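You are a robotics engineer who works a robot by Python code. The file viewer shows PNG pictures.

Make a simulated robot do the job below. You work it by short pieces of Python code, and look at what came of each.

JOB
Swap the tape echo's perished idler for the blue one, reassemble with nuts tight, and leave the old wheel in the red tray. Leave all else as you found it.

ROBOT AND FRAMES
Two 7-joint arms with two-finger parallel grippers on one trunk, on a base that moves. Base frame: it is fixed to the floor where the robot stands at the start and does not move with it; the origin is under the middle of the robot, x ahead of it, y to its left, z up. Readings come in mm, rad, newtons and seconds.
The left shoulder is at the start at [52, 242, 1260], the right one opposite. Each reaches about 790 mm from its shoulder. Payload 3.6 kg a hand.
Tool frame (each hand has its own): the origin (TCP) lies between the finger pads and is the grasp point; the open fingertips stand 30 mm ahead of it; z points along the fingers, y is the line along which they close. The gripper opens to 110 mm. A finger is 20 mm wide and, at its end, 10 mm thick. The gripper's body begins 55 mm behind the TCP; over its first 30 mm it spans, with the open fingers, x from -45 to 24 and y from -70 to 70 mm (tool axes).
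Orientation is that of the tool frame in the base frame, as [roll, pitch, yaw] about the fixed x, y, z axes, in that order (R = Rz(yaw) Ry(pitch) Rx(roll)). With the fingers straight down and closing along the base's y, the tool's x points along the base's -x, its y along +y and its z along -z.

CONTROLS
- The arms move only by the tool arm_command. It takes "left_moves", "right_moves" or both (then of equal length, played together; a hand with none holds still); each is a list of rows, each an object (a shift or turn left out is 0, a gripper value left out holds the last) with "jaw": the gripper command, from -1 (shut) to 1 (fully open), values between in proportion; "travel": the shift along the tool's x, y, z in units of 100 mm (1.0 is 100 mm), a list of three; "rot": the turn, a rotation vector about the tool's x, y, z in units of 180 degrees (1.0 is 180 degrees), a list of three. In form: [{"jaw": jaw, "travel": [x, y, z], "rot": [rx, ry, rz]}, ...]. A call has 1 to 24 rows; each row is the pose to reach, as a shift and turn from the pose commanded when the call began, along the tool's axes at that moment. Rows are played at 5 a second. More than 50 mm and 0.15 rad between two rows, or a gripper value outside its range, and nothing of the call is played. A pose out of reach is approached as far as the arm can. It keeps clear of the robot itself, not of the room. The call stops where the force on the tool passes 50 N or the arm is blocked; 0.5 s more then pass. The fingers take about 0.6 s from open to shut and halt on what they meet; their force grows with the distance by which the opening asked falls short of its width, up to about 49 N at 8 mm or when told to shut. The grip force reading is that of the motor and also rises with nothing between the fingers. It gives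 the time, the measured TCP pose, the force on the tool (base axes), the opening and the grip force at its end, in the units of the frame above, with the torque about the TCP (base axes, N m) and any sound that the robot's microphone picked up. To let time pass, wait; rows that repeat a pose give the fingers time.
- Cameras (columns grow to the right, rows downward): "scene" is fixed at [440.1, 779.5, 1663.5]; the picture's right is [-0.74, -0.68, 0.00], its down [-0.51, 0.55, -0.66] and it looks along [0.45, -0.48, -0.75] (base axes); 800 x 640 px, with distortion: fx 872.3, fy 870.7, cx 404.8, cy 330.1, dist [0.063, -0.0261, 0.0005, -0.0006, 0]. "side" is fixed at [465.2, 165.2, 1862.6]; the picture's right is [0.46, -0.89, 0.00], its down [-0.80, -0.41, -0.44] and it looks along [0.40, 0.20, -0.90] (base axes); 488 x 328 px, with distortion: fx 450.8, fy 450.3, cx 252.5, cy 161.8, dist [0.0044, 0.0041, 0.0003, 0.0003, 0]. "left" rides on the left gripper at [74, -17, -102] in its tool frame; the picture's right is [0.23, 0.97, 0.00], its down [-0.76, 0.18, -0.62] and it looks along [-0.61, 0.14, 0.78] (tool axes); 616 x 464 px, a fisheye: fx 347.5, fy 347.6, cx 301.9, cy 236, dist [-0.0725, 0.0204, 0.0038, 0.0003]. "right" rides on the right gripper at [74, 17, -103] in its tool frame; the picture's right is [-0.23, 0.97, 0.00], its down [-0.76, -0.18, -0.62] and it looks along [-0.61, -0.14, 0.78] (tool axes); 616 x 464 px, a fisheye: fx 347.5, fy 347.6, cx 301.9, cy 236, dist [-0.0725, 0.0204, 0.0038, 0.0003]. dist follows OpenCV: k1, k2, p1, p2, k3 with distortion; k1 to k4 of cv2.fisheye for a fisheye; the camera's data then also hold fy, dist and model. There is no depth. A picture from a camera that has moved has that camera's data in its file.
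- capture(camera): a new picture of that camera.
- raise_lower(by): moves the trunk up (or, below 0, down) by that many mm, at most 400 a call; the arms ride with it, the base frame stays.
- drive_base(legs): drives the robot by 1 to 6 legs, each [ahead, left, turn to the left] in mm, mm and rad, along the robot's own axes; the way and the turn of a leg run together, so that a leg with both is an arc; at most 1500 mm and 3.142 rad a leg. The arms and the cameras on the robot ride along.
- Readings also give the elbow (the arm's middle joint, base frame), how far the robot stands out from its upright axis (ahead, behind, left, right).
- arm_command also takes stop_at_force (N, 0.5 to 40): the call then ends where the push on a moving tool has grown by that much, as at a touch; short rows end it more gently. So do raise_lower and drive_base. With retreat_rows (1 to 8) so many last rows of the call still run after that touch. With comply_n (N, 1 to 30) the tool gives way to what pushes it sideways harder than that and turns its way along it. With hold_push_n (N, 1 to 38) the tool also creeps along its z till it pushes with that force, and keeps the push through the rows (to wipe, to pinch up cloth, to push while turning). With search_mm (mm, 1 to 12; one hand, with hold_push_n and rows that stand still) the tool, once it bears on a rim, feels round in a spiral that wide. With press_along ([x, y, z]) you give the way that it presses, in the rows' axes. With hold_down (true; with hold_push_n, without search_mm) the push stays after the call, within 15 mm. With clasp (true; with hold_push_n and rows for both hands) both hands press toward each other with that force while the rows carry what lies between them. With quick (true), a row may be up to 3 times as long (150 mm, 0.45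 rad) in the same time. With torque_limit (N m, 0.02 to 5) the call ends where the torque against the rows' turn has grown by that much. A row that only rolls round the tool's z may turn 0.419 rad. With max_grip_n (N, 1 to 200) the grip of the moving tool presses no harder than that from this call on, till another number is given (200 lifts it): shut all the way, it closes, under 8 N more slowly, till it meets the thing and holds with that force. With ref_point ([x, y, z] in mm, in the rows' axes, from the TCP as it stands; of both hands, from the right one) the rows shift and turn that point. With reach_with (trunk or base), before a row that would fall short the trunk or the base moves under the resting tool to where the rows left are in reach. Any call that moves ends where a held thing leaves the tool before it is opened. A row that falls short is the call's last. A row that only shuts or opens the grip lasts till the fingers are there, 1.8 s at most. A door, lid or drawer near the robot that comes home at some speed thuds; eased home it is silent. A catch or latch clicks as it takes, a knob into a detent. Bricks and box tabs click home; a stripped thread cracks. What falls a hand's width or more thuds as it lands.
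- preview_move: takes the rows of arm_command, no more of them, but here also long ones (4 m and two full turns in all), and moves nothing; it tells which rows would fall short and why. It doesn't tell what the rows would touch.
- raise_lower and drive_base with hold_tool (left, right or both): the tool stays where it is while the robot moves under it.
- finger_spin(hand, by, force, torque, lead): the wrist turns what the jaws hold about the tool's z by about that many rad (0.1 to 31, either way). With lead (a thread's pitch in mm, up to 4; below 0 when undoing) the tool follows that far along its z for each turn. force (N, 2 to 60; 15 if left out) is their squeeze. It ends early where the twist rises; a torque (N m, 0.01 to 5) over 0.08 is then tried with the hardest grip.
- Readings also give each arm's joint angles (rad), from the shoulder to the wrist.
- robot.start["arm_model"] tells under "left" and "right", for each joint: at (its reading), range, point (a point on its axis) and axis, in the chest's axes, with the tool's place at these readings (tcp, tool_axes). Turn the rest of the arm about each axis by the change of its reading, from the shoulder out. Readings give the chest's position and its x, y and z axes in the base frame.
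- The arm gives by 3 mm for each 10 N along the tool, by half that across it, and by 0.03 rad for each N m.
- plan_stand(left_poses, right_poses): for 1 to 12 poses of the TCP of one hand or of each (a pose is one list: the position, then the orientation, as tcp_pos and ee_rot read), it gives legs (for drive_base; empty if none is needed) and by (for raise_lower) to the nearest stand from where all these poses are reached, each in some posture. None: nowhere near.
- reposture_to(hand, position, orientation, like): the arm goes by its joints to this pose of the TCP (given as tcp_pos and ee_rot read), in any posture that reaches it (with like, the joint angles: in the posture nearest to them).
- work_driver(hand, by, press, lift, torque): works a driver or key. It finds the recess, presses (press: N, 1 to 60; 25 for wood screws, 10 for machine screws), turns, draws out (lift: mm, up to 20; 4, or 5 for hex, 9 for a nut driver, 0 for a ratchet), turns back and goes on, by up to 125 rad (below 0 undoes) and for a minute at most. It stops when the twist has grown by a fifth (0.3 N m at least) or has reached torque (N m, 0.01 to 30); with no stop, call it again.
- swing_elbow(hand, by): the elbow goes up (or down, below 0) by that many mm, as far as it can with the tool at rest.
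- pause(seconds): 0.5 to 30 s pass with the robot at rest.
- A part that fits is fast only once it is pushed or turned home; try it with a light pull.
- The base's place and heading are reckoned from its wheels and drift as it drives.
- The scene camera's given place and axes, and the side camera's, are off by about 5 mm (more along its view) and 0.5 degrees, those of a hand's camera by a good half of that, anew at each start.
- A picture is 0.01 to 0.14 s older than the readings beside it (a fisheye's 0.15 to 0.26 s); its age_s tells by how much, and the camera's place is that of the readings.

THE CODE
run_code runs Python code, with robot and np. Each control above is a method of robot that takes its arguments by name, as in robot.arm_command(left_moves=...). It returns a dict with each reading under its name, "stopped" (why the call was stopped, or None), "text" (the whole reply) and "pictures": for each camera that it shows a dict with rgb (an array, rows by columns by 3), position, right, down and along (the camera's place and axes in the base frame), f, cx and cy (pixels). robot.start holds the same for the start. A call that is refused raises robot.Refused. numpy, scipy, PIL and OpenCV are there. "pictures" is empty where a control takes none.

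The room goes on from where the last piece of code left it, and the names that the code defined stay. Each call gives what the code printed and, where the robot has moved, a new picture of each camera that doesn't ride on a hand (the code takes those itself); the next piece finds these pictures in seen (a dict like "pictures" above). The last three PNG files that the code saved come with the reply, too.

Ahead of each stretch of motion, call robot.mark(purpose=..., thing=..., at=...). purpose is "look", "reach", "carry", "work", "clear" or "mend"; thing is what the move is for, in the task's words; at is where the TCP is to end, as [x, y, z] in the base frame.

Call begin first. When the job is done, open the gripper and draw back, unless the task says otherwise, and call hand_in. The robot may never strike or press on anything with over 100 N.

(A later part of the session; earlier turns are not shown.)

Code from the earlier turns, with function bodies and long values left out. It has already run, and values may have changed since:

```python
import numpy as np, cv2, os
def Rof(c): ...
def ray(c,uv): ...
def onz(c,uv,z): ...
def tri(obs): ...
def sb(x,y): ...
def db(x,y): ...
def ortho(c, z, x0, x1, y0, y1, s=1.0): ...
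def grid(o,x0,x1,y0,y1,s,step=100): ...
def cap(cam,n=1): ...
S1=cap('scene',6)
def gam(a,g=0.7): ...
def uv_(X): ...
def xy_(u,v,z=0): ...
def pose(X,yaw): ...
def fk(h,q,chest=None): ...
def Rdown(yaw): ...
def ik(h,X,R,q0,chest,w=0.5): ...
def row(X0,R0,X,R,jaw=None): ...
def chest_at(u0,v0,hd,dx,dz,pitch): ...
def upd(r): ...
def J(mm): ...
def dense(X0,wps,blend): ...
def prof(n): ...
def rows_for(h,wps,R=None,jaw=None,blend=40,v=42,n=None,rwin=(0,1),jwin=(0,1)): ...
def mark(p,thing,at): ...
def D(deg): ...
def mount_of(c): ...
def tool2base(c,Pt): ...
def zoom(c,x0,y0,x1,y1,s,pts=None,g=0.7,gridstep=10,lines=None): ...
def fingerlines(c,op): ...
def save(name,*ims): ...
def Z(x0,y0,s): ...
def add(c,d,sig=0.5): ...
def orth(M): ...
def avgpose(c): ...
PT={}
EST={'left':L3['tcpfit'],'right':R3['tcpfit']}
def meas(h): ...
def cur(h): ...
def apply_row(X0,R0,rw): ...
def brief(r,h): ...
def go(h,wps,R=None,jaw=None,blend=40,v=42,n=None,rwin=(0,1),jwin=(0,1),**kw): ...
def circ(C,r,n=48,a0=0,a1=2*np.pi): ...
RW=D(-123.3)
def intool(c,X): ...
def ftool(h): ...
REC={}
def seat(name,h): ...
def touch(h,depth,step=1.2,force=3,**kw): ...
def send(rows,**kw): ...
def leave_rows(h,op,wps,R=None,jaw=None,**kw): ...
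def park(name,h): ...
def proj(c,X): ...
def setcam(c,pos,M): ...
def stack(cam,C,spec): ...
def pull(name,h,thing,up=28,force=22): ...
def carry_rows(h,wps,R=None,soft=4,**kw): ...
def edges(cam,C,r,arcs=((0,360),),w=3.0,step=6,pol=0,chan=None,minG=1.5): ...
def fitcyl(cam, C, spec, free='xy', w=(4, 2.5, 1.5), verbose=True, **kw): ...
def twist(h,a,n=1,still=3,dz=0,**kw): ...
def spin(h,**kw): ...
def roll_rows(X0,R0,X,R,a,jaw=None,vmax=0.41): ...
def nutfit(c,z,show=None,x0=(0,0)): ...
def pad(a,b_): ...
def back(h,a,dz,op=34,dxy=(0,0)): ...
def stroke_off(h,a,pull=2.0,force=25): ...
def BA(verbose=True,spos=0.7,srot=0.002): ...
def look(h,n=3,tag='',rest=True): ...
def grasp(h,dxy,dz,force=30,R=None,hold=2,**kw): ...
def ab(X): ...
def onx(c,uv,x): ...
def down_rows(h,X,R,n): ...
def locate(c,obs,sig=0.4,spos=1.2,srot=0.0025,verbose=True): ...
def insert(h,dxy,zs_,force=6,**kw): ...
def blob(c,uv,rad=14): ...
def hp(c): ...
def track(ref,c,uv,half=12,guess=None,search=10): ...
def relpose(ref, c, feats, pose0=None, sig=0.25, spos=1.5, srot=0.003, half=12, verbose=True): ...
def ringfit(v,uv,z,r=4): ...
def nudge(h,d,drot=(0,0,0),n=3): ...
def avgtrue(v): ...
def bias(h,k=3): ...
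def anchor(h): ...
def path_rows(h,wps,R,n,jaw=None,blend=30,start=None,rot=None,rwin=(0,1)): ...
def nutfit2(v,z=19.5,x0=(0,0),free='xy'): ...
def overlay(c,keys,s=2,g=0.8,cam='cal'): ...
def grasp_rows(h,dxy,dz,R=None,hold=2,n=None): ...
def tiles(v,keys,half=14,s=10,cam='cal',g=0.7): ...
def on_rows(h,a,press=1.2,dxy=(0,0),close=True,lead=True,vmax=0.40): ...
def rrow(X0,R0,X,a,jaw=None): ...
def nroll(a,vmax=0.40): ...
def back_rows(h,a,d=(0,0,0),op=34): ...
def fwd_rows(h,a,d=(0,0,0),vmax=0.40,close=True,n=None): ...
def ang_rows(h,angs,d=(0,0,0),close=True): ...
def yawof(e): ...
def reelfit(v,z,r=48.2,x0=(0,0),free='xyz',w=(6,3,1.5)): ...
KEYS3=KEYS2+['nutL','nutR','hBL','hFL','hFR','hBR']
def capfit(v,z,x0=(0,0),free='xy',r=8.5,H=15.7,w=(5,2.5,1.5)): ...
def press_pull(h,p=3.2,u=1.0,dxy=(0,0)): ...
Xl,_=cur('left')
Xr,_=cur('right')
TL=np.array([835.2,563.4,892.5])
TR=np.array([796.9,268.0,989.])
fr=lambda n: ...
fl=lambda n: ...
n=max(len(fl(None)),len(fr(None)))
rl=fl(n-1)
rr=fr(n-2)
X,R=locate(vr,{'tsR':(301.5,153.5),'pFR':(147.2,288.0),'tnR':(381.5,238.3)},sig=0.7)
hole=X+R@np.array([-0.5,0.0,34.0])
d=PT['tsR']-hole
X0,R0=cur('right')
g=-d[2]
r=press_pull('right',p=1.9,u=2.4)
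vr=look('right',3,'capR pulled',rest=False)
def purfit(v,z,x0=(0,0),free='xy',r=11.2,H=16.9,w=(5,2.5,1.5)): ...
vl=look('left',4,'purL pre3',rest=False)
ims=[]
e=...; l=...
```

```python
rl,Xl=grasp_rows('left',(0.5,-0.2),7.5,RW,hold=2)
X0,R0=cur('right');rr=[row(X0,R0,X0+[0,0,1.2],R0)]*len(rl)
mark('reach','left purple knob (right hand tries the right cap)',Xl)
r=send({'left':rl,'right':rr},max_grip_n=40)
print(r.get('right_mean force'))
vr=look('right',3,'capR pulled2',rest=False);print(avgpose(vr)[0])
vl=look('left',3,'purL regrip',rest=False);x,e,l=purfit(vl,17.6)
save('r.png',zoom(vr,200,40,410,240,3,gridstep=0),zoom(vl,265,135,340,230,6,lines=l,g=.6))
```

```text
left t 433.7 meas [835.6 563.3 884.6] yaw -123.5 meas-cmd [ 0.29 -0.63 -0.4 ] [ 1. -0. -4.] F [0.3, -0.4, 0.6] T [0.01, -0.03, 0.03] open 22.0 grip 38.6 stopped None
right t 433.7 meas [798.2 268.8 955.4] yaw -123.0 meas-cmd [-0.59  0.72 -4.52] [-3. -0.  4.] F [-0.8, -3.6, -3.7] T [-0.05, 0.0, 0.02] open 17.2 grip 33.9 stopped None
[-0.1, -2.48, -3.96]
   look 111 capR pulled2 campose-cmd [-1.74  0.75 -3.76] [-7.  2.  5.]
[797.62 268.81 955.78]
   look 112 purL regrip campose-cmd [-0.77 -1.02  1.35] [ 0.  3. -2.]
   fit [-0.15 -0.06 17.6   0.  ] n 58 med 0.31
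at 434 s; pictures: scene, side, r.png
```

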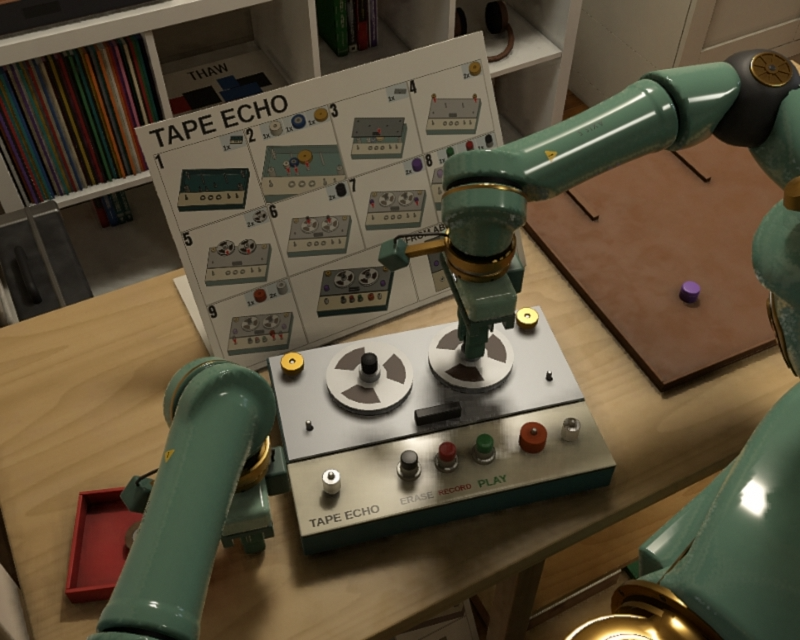

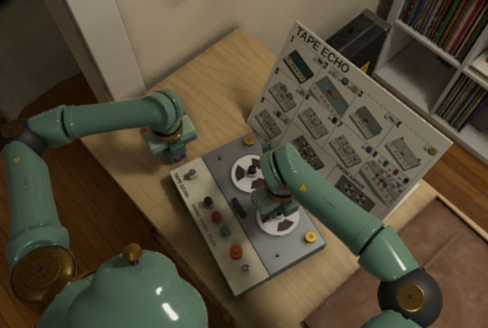

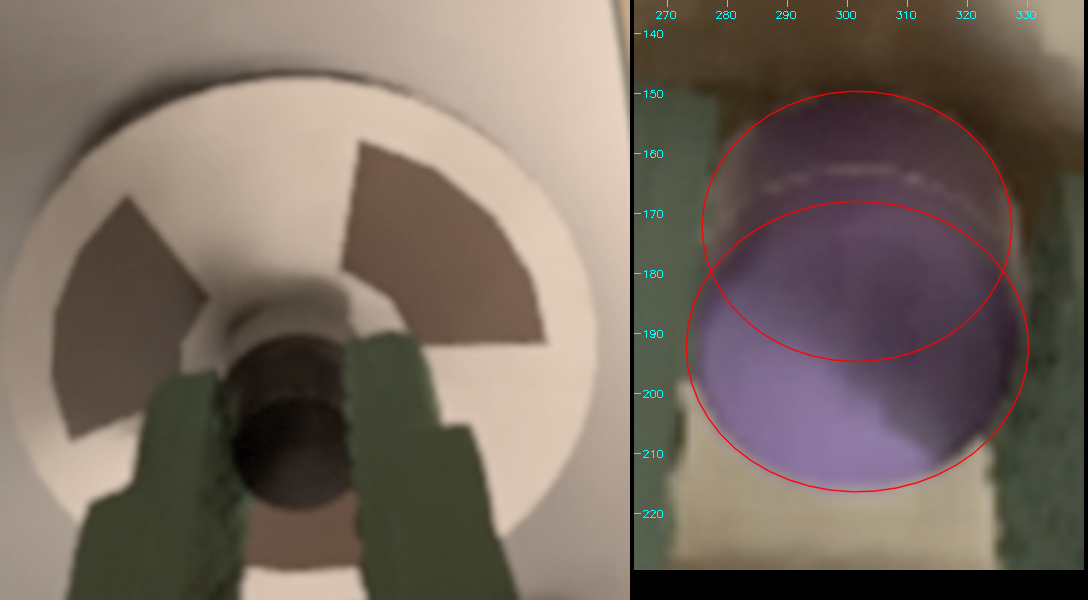

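```python
X,R=cur('right');EST['right']=(X+[-0.7,0.3,-3.2],R)
Xl,_=cur('left');Xr,_=cur('right')
TL=np.array([864.2,454.2,966.]);TR=np.array([680.6,-29.0,895.5])
fl=lambda n:carry_rows('left',[np.r_[Xl[:2],976],np.r_[TL[:2],976],TL],RW,blend=30,v=36,n=n)
fr=lambda n:leave_rows('right',36,[np.r_[Xr[:2],990],np.r_[TR[:2],972],TR],RW,jaw=40,jwin=(0.15,1),blend=25,v=40,n=n)
n=max(len(fl(None)),len(fr(None)));rl=fl(n-2);rr=fr(n-1)
for h,rs in(('left',rl),('right',rr)):
    X0,R0=cur(h);print([np.round(apply_row(X0,R0,w)[0]).tolist() for w in rs])
print(robot.preview_move(left_moves=rl,right_moves=rr)['text'])
mark('carry','left purple knob to its pin (right hand goes for the right purple knob)',TL)
r=send({'left':rl,'right':rr})
vl=look('left',4,'purL over pin'); vr=look('right',4,'purR pre2',rest=False)
print(avgpose(vl)[0],avgpose(vr)[0])
x,e,l=purfit(vl,17.6)
save('l.png',overlay(vl,KEYS3));save('z.png',zoom(vl,270,125,335,220,8,lines=l,g=.7,gridstep=5),zoom(vr,255,130,350,220,6,g=.6))
save('t.png',*tiles(vl,['tnL','tpL','pFL','pBL'],half=12))
```

```text
[[835.0, 564.0, 892.0], [835.0, 564.0, 906.0], [835.0, 564.0, 926.0], [835.0, 564.0, 947.0], [837.0, 559.0, 966.0], [841.0, 542.0, 976.0], [846.0, 522.0, 976.0], [851.0, 503.0, 976.0], [857.0, 483.0, 976.0], [861.0, 466.0, 975.0], [864.0, 456.0, 973.0], [864.0, 454.0, 970.0], [864.0, 454.0, 968.0], [864.0, 454.0, 966.0]]
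[[798.0, 268.0, 957.0], [798.0, 268.0, 969.0], [792.0, 253.0, 988.0], [778.0, 217.0, 987.0], [764.0, 181.0, 985.0], [749.0, 145.0, 983.0], [735.0, 109.0, 980.0], [721.0, 73.0, 978.0], [707.0, 37.0, 976.0], [693.0, 2.0, 974.0], [681.0, -28.0, 957.0], [681.0, -29.0, 924.0], [681.0, -29.0, 903.0], [681.0, -29.0, 896.0]]
every row is in reach
left t 437.8 meas [862.2 451.5 966.7] yaw -123.5 meas-cmd [-2.  -2.7  0.7] [ 1. -0. -4.] F [-0.9, 0.2, -0.1] T [-0.04, -0.02, -0.03] open 21.9 grip 38.6 stopped None
right t 437.8 meas [680.4 -29.  894.1] yaw -123.1 meas-cmd [-0.2  0.  -1.4] [-6. -0.  3.] F [-0.1, 0.8, -0.4] T [0.03, 0.02, -0.02] open 39.9 grip 0.2 stopped None
   rest F [0.24, -0.18, 0.14] T [0.02, -0.01, 0.03]
   look 113 purL over pin campose-cmd [-1.36 -2.02  2.55] [ 1.  1. -3.]
   look 114 purR pre2 campose-cmd [-0.11 -0.41  0.14] [-6. -0.  4.]
[862.52 451.89 967.57] [680.65 -28.8  896.07]
   fit [-0.21 -0.18 17.6   0.  ] n 55 med 0.28
tnL [451.5 180.3] (440, 168)
tpL [303.3 146.1] (291, 134)
pFL [99.8 59.1] (88, 47)
pBL [243.7  69.1] (232, 57)
at 438 s; pictures: scene, side, l.png, z.png, t.png
```

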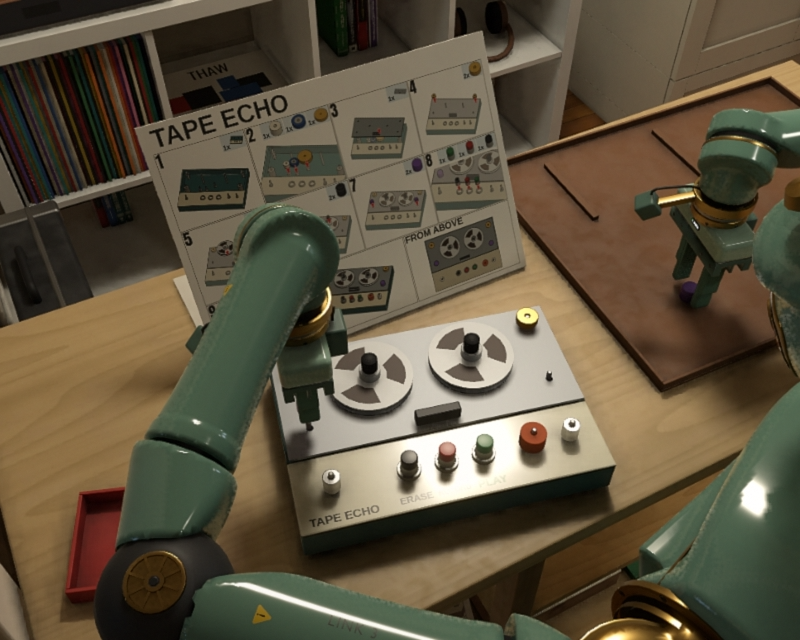

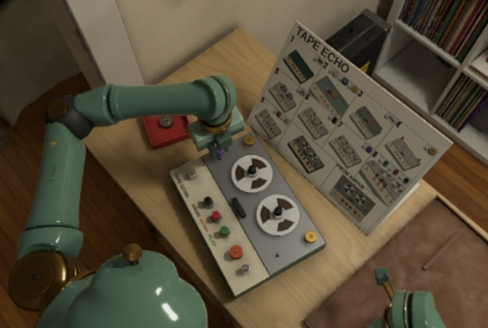

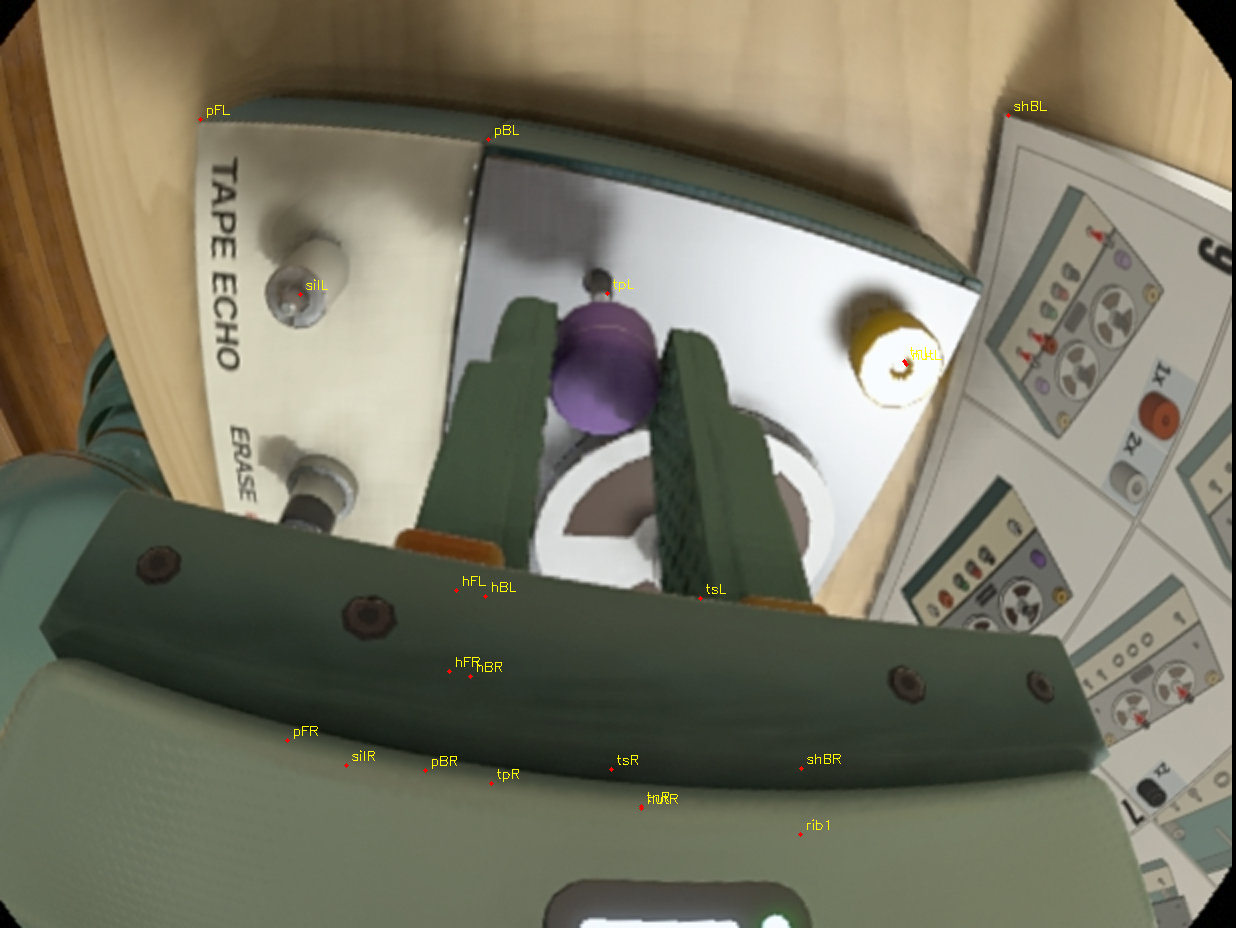

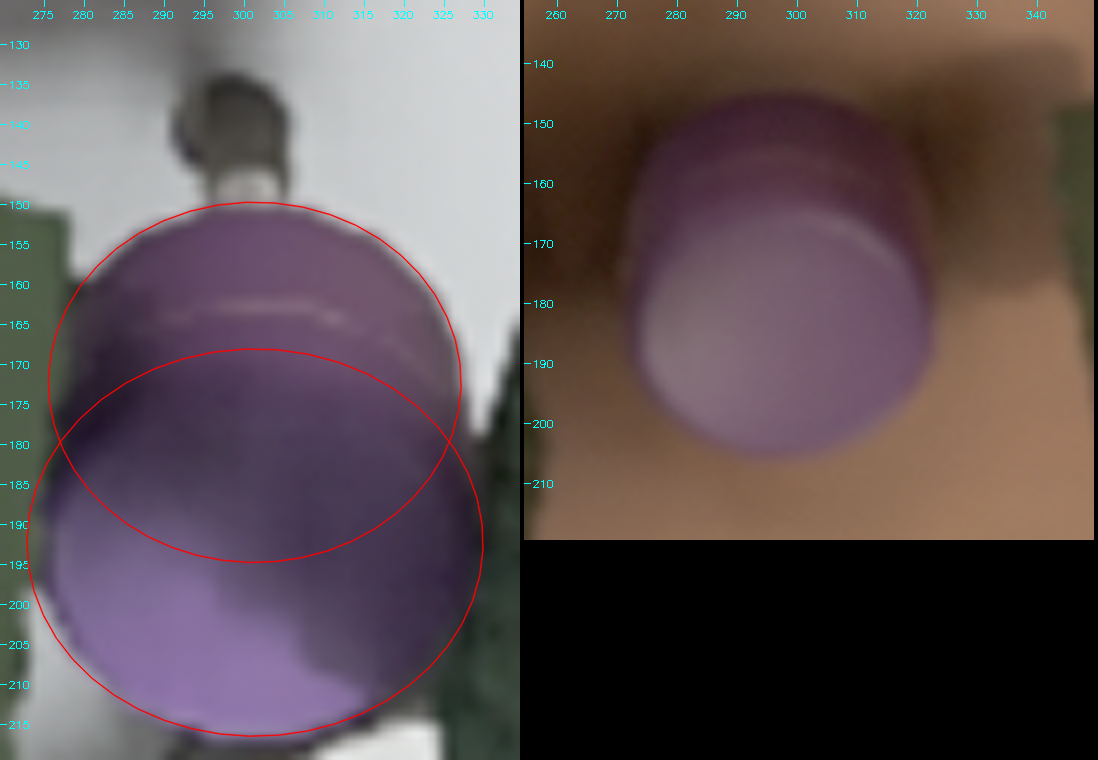

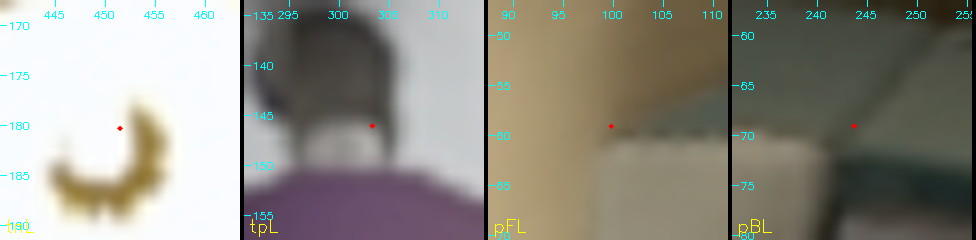

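```python
X,R=locate(vl,{'tpL':(300.5,148.7),'tnL':(449.6,181.6),'pFL':(98.3,60.8),'pBL':(242,70.6)},sig=0.5)
hole=X+R@np.array([-0.15,-0.1,34.5]);d=PT['tpL']-hole;print('hole',hole,'to pin',d,intool(vl,PT['tpL']))
assert np.linalg.norm(d[:2])<4
X0,R0=cur('left');g=-d[2]
mark('carry','left purple knob onto its pin',X0+[d[0],d[1],-g-10])
r=insert('left',d[:2],[3,9,14.5]+list(g+np.array([-4,-1.5,.2,1.5,2.8,4.2,5.5,6.8,8.0,9.0,10.0,11.0,12.0,13.0])),force=7)
print('cmd',cur('left')[0],'down',X0[2]-cur('left')[0][2])
vl=look('left',3,'purL first touch',rest=False)
print(avgpose(vl)[0]);x,e,l=purfit(vl,17.6)
save('l.png',zoom(vl,0,0,616,300,1,g=.8,gridstep=0),zoom(REC['purL']['seatview'],0,0,616,300,1,g=.8,gridstep=0))
```

```text
locate [863.84 452.29 967.33] shift [ 1.32  0.4  -0.25  0.12 -0.16  0.65] tilt [-0.1  1.2] res {'tpL': [0.6, -0.8], 'tnL': [-0.0, 0.3], 'pFL': [-0.0, 0.1], 'pBL': [-0.4, 0.3]}
hole [863.67 452.26 932.83] to pin [  0.49   1.95 -22.58] [ 1.73 -0.74 57.08]
left t 442.4 meas [863.9 454.7 934.7] yaw -123.5 meas-cmd [-0.79 -1.45  0.  ] [ 1. -0. -4.] F [-0.7, 0.3, 1.9] T [0.01, 0.02, 0.0] open 21.9 grip 38.3 stopped stopped in row 17 (left hand): the force on the tool changed by as much as was asked; the commanded pose now lies on the row's line, as far along as the tool got
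   >> heard: snap
   >> stopped in row 17 (left hand): the force on the tool changed by as much as was asked; the commanded pose now lies on the row's line, as far along as the tool got
cmd [864.69 456.15 934.7 ] down 31.30177739928274
   look 115 purL first touch campose-cmd [-1.73 -1.91  1.57] [ 3.  0. -3.]
[863.43 454.47 935.48]
   fit [-0.16 -0.08 17.6   0.  ] n 56 med 0.31
at 442 s; pictures: scene, side, l.png
```

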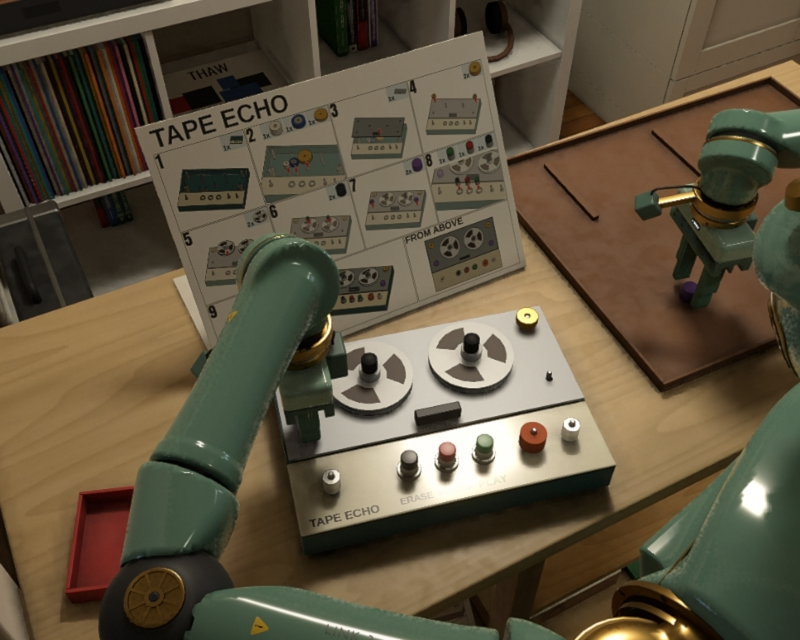

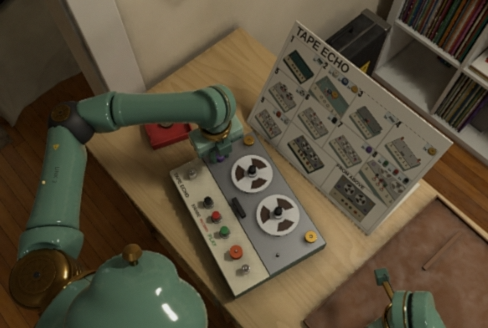

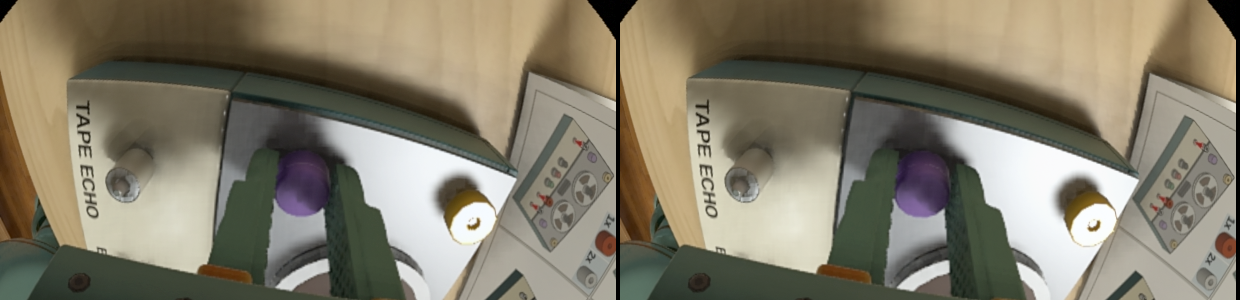

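```python
vr=look('right',4,'purR pre3',rest=False)
x1,e,l=purfit(vr,24.2,free='xyz',x0=(-0.5,-0.5));x,e,l=purfit(vr,24.2,x0=(-0.5,-0.5))
save('r0.png',zoom(vr,255,130,345,220,6,lines=l,pts=e,g=.6))
assert np.linalg.norm(x[:2])<3
X0,R0=cur('left');rl=[row(X0,R0,X0+[0,0,z],R0) for z in(-1.4,-2.6,-2.6,-0.6,1.7,1.7,1.7,1.7)]
Xr0,Rr0=cur('right');Xr=Xr0+Rr0@np.array([x[0],x[1],0]);Xr[2]-=6.4
rr=[row(Xr0,Rr0,Xr0+(Xr-Xr0)*np.array([min(1,f*1.8)]*2+[f]),RW) for f in prof(4)]+[row(Xr0,Rr0,Xr,RW)]+[row(Xr0,Rr0,Xr,RW,-1)]*3
mark('work','press the left purple knob home and try it (right hand grips the right knob)',X0+[0,0,1.7])
r=send({'left':rl,'right':rr},max_grip_n=40);print(r.get('left_mean force'))
vl=look('left',3,'purL pulled',rest=False);print(avgpose(vl)[0])
vr=look('right',3,'purR regrip',rest=False);x,e,l=purfit(vr,17.8)
save('r.png',zoom(vl,200,100,410,260,3,gridstep=0),zoom(vr,260,135,340,230,5,lines=l,g=.6))
```

```text
look 116 purR pre3 campose-cmd [-0.39 -0.31  0.23] [-6. -0.  4.]
   fit [-1.85 -0.8  27.46  0.  ] n 63 med 0.26
   fit [ 0.06 -0.59 24.2   0.  ] n 60 med 0.55
left t 444.8 meas [864.  454.7 934.7] yaw -123.5 meas-cmd [-0.69 -1.45 -1.7 ] [ 0.  0. -4.] F [-3.6, -1.6, -3.2] T [-0.03, 0.0, 0.02] open 21.9 grip 38.9 stopped None
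right t 444.8 meas [679.2 -29.6 890.3] yaw -123.0 meas-cmd [-0.94 -0.97  1.2 ] [-5.  1.  4.] F [0.3, -0.4, -0.1] T [0.03, -0.01, -0.04] open 21.6 grip 38.8 stopped None
[-3.31, -1.56, -3.16]
   look 117 purL pulled campose-cmd [-1.62 -1.86 -0.15] [ 3.  2. -3.]
[863.54 454.49 935.47]
   look 118 purR regrip campose-cmd [ 1.4  -1.13  0.89] [-5.  2.  5.]
   fit [-0.52  0.06 17.8   0.  ] n 51 med 0.31
at 445 s; pictures: scene, side, r0.png, r.png
```

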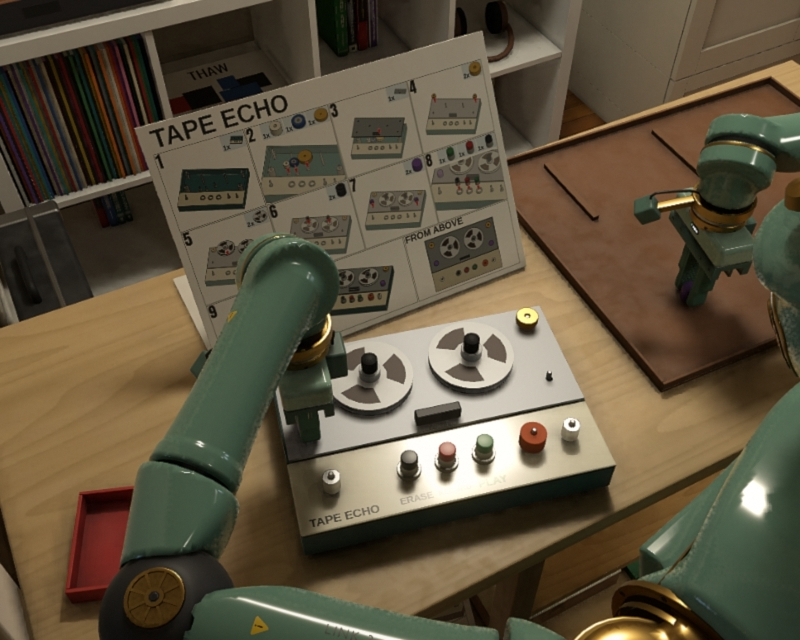

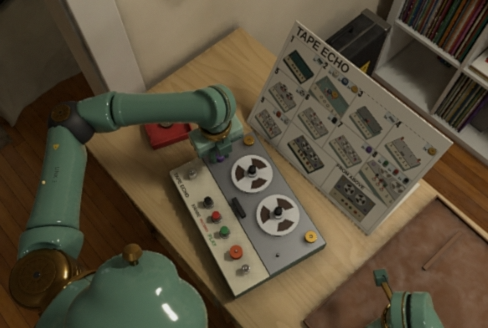

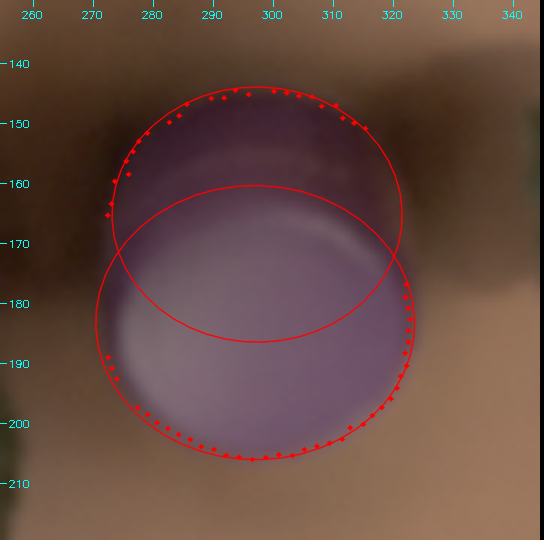

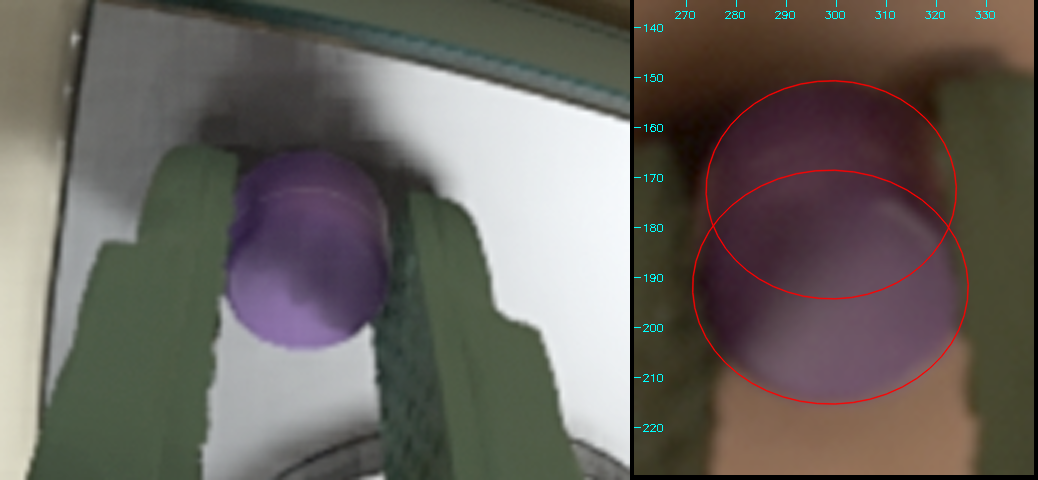

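```python
Xl,_=cur('left');Xr,_=cur('right')
TL=np.array([830,580,1050.]);TR=np.array([716.3,228.6,967.5])
fr=lambda n:carry_rows('right',[np.r_[Xr[:2],978],np.r_[TR[:2],978],TR],RW,blend=32,v=38,n=n)
fl=lambda n:leave_rows('left',40,[np.r_[Xl[:2],1000],TL],RW,jaw=60,jwin=(0.3,1),blend=30,v=36,n=n)
n=max(len(fl(None)),len(fr(None)));rl=fl(n-1);rr=fr(n-2)
for h,rs in(('left',rl),('right',rr)):
    X0,R0=cur(h);print([np.round(apply_row(X0,R0,w)[0]).tolist() for w in rs])
print(robot.preview_move(left_moves=rl,right_moves=rr)['text'])
mark('carry','right purple knob to its pin (left hand draws back)',TR)
r=send({'left':rl,'right':rr})
vr=look('right',4,'purR over pin'); vl=look('left',4,'left clear',rest=False)
print(avgpose(vr)[0])
x,e,l=purfit(vr,18.2,x0=(-0.7,0))
save('r.png',overlay(vr,KEYS3));save('z.png',zoom(vr,265,125,330,220,8,lines=l,g=.7,gridstep=5),zoom(vl,0,0,616,464,1,g=.8,gridstep=0))
save('t.png',*tiles(vr,['tnR','tpR','pFR','silR'],half=12))
```

```text
[[865.0, 456.0, 936.0], [865.0, 456.0, 942.0], [865.0, 456.0, 955.0], [865.0, 456.0, 974.0], [863.0, 461.0, 991.0], [860.0, 472.0, 1005.0], [856.0, 488.0, 1013.0], [851.0, 504.0, 1019.0], [847.0, 521.0, 1026.0], [842.0, 537.0, 1033.0], [837.0, 554.0, 1039.0], [833.0, 568.0, 1045.0], [831.0, 577.0, 1049.0], [830.0, 580.0, 1050.0]]
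[[680.0, -29.0, 900.0], [680.0, -29.0, 926.0], [680.0, -26.0, 961.0], [684.0, 1.0, 978.0], [689.0, 36.0, 978.0], [694.0, 71.0, 978.0], [699.0, 106.0, 978.0], [704.0, 141.0, 978.0], [709.0, 176.0, 978.0], [713.0, 206.0, 978.0], [716.0, 225.0, 976.0], [716.0, 229.0, 972.0], [716.0, 229.0, 969.0], [716.0, 229.0, 968.0]]
every row is in reach
left t 448.9 meas [ 830.   578.4 1049.1] yaw -123.5 meas-cmd [ 0.  -1.6 -0.9] [-3. -1. -4.] F [-1.8, 0.1, 0.3] T [-0.02, 0.0, 0.01] open 59.6 grip 0.0 stopped None
right t 448.9 meas [715.1 229.7 966.6] yaw -123.1 meas-cmd [-1.2  1.1 -0.9] [-5.  1.  3.] F [-1.1, -0.1, -0.2] T [-0.01, -0.02, 0.01] open 21.6 grip 39.2 stopped None
   rest F [-0.06, -0.01, -0.08] T [-0.01, 0.03, 0.02]
   look 119 purR over pin campose-cmd [-0.56  0.45 -1.75] [-4.  4.  6.]
   look 120 left clear campose-cmd [ 0.24 -1.23  0.2 ] [ 0.  1. -1.]
[715.42 228.77 965.82]
   fit [-0.58  0.05 18.2   0.  ] n 35 med 0.32
tnR [456.8 133.5] (445, 122)
tpR [299.8 151.7] (288, 140)
pFR [138.3 224.5] (126, 213)
silR [158.7 184.1] (147, 172)
at 449 s; pictures: scene, side, r.png, z.png, t.png
```

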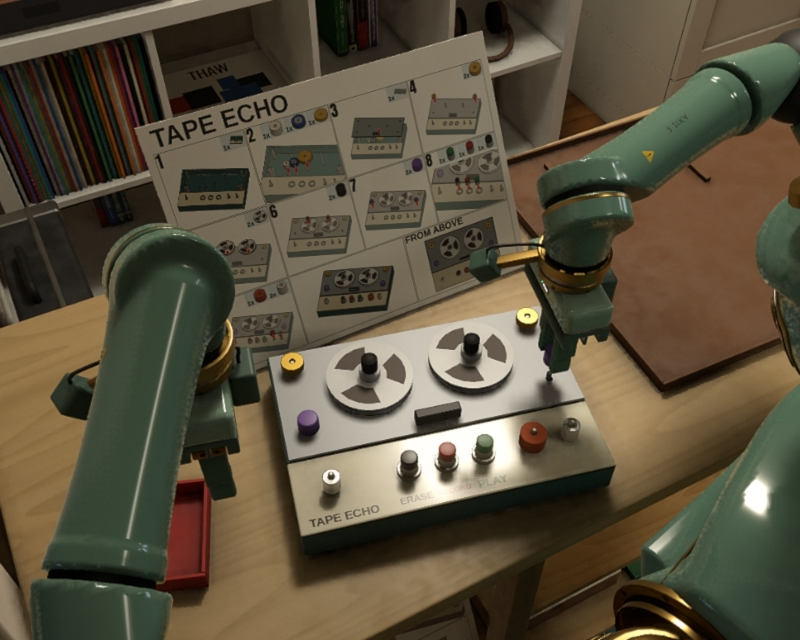

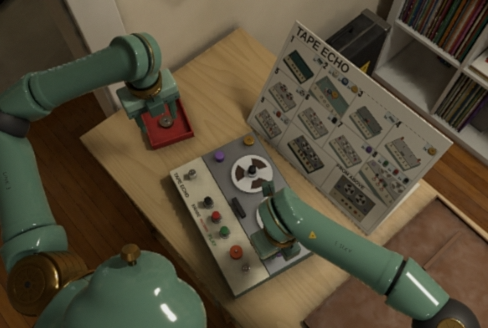

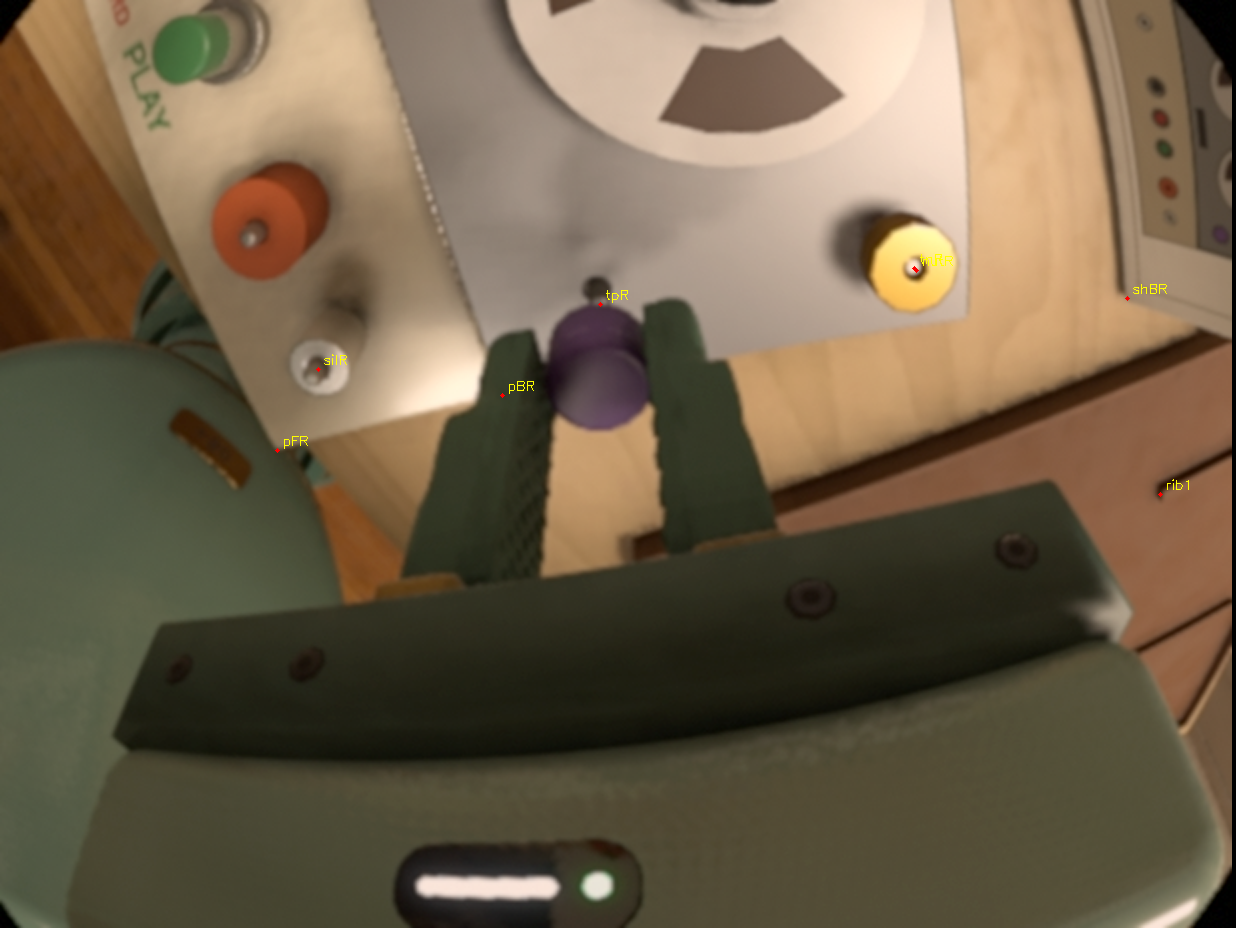

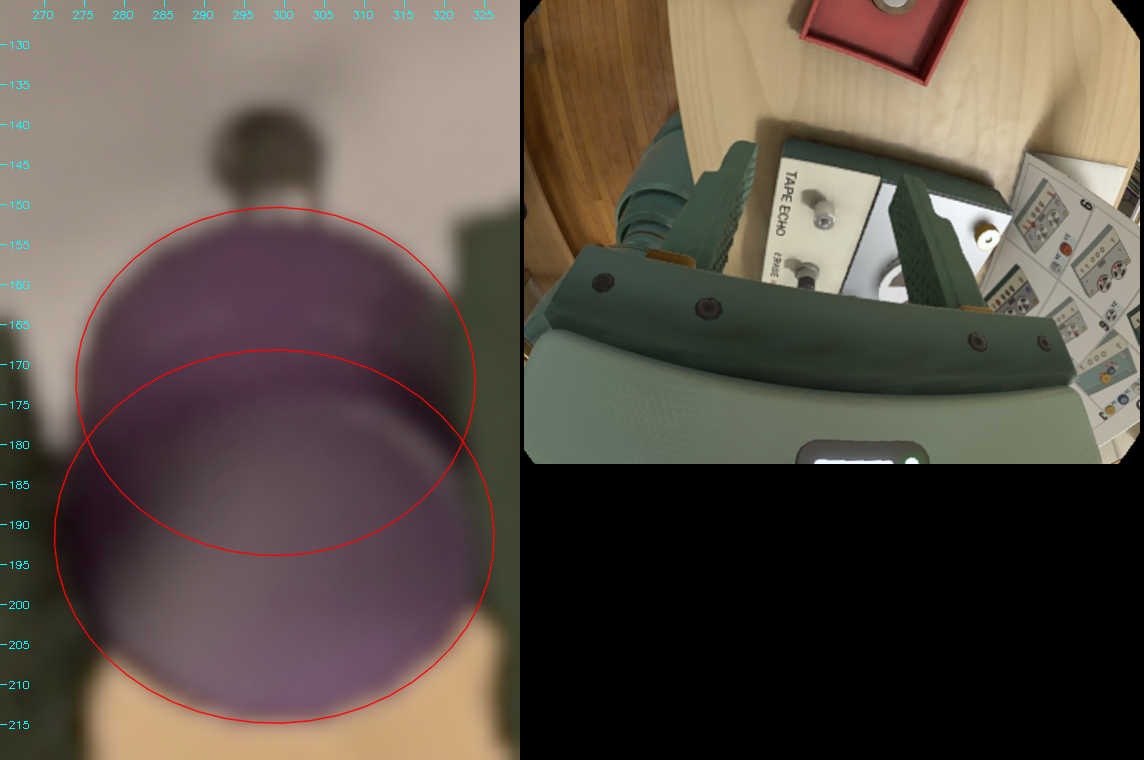

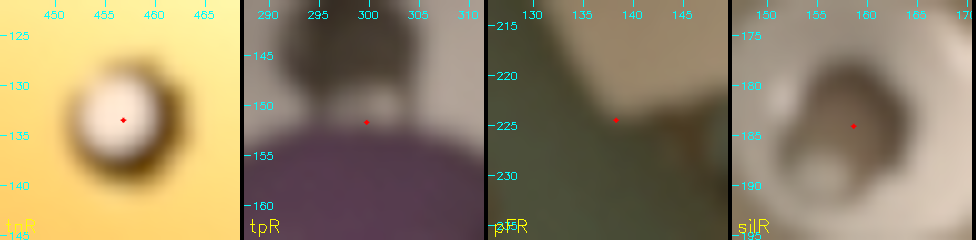

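```python
X,R=locate(vr,{'tpR':(299.2,151.6),'tnR':(456.3,133.2),'pFR':(137.9,224.6)},sig=0.5)
hole=X+R@np.array([-0.9,0.0,35.1]);d=PT['tpR']-hole;print('hole',hole,'to pin',d,intool(vr,PT['tpR']))
assert np.linalg.norm(d[:2])<3
X0,R0=cur('right');g=-d[2]
mark('carry','right purple knob onto its pin',X0+[d[0],d[1],-g-10])
r=insert('right',d[:2],[3,8.5,13.5]+list(g+np.array([-4,-1.5,.2,1.5,2.8,4.2,5.5,6.8,8.0,9.0,10.0,11.0,12.0,13.0,14.0])),force=7)
print('cmd',cur('right')[0],'down',X0[2]-cur('right')[0][2])
vr=look('right',3,'purR first touch',rest=False)
print(avgpose(vr)[0]);x,e,l=purfit(vr,18.2,x0=(-0.7,0))
save('r.png',zoom(vr,0,0,616,300,1,g=.8,gridstep=0),zoom(REC['purR']['seatview'],0,0,616,300,1,g=.8,gridstep=0))
```

```text
locate [715.55 228.52 965.83] shift [ 0.13 -0.26  0.   -0.21 -0.39 -0.33] tilt [-2.4 -4.8] res {'tpR': [-0.0, 0.0], 'tnR': [0.0, 0.1], 'pFR': [0.0, -0.1]}
hole [714.98 227.59 930.73] to pin [  1.03   0.92 -20.48] [ 0.54  0.35 55.57]
right t 453.7 meas [716.8 229.9 934.5] yaw -123.0 meas-cmd [-0.53  0.38  0.  ] [-5.  1.  4.] F [-1.8, -1.2, 1.1] T [0.0, 0.04, -0.04] open 21.6 grip 39.2 stopped stopped in row 18 (right hand): the force on the tool changed by as much as was asked; the commanded pose now lies on the row's line, as far along as the tool got
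   >> heard: snap
   >> stopped in row 18 (right hand): the force on the tool changed by as much as was asked; the commanded pose now lies on the row's line, as far along as the tool got
cmd [717.33 229.52 934.5 ] down 33.004266813164804
   look 121 purR first touch campose-cmd [-1.14  0.96 -0.54] [-5.  4.  4.]
[716.49 230.19 934.23]
   fit [-0.76 -0.18 18.2   0.  ] n 49 med 0.39
at 454 s; pictures: scene, side, r.png
```

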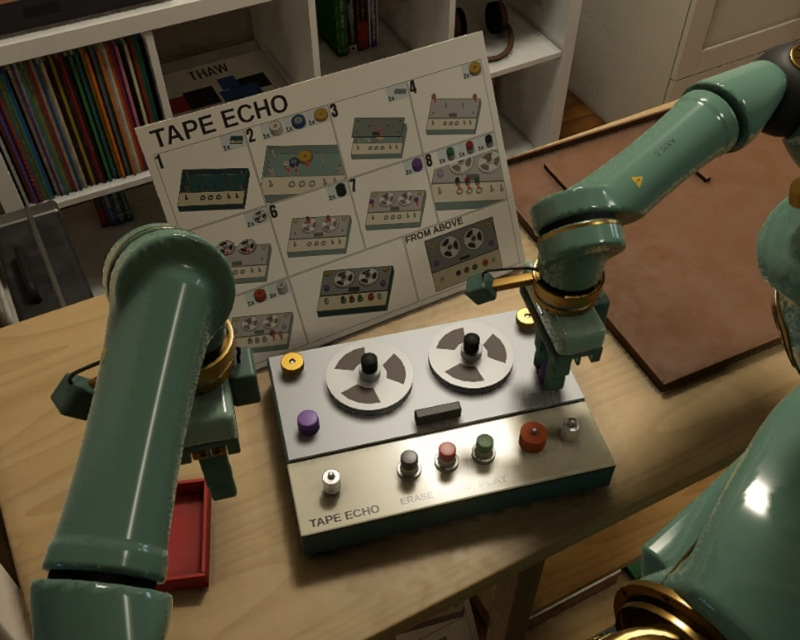

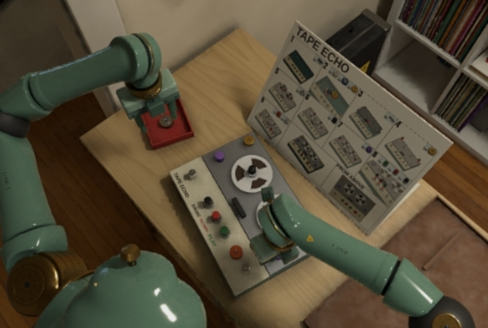

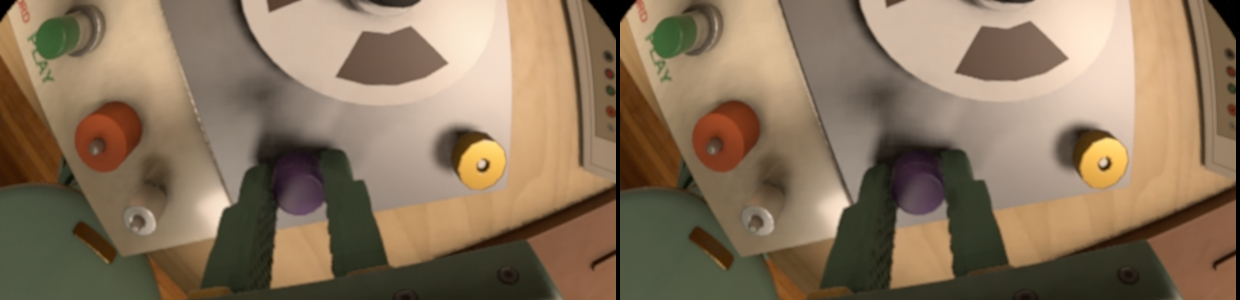

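```python
mark('work','press the right purple knob home and try it',cur('right')[0]+[0,0,1.8])
r=press_pull('right',p=2.8,u=1.8,dxy=(-0.2,-0.15))
vr=look('right',3,'purR pulled',rest=False);print(avgpose(vr)[0])
```

```text
right t 455.4 meas [716.8 229.9 934.5] yaw -122.9 meas-cmd [-0.33  0.53 -1.8 ] [-3.  1.  6.] F [0.3, 3.3, -5.2] T [0.05, -0.05, -0.02] open 21.6 grip 38.7 stopped None
  mean [0.2, 2.14, -4.2]
   look 122 purR pulled campose-cmd [-0.87  0.97 -2.36] [-3.  3.  4.]
[716.53 230.12 934.22]
at 455 s; pictures: scene, side
```

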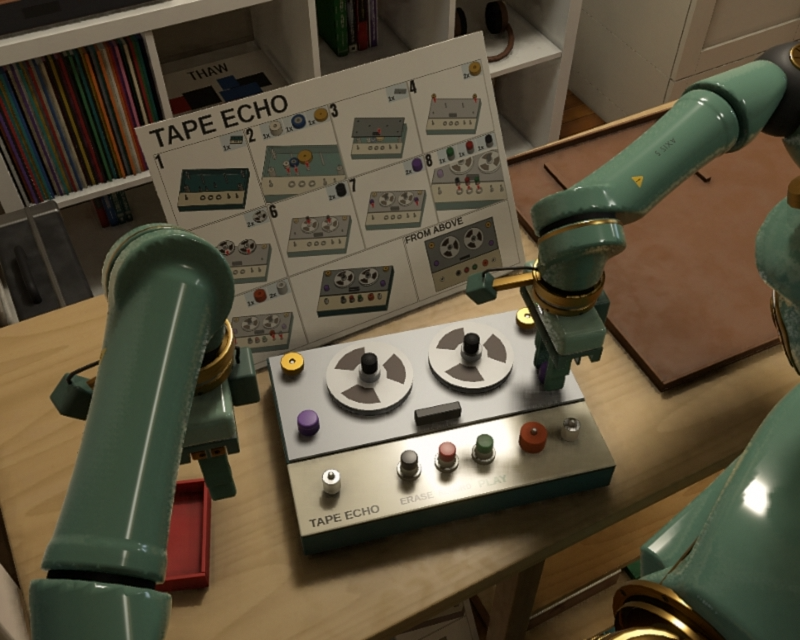

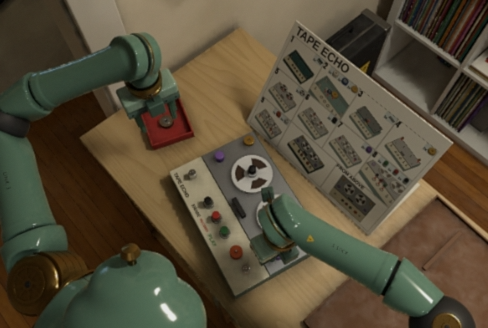

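```python
Xr,_=cur('right');TR=np.array([690,90,1050.])
rr=leave_rows('right',40,[np.r_[Xr[:2],1000],TR],RW,jaw=60,jwin=(0.3,1),blend=30,v=34)
print(robot.preview_move(right_moves=rr)['text'])
mark('clear','right purple knob',TR)
r=send({'right':rr})
S3=cap('scene',8);sd=cap('side',4)
a=zoom(S1,250,290,630,570,2,g=.8,gridstep=0);b=zoom(S3,250,290,630,570,2,g=.8,gridstep=0)
save('cmp.png',a,b)
df=np.abs(S1['rgb'].astype(float)/S1['rgb'][300:560,280:600].mean()-S3['rgb'].astype(float)/S3['rgb'][300:560,280:600].mean()).sum(2)
save('diff.png',np.repeat(np.clip(df*90,0,255).astype(np.uint8)[...,None],3,2),S1['rgb'])
save('side.png',zoom(sd,100,60,360,310,3,g=.7,gridstep=0))
```

```text
every row is in reach
right t 458.9 meas [ 688.    91.3 1050.6] yaw -123.0 meas-cmd [-2.   1.3  0.6] [-3.  1.  4.] F [0.3, 0.4, -0.5] T [-0.02, -0.04, 0.0] open 59.9 grip 0.0 stopped None
at 459 s; pictures: scene, side, cmp.png, diff.png, side.png
```

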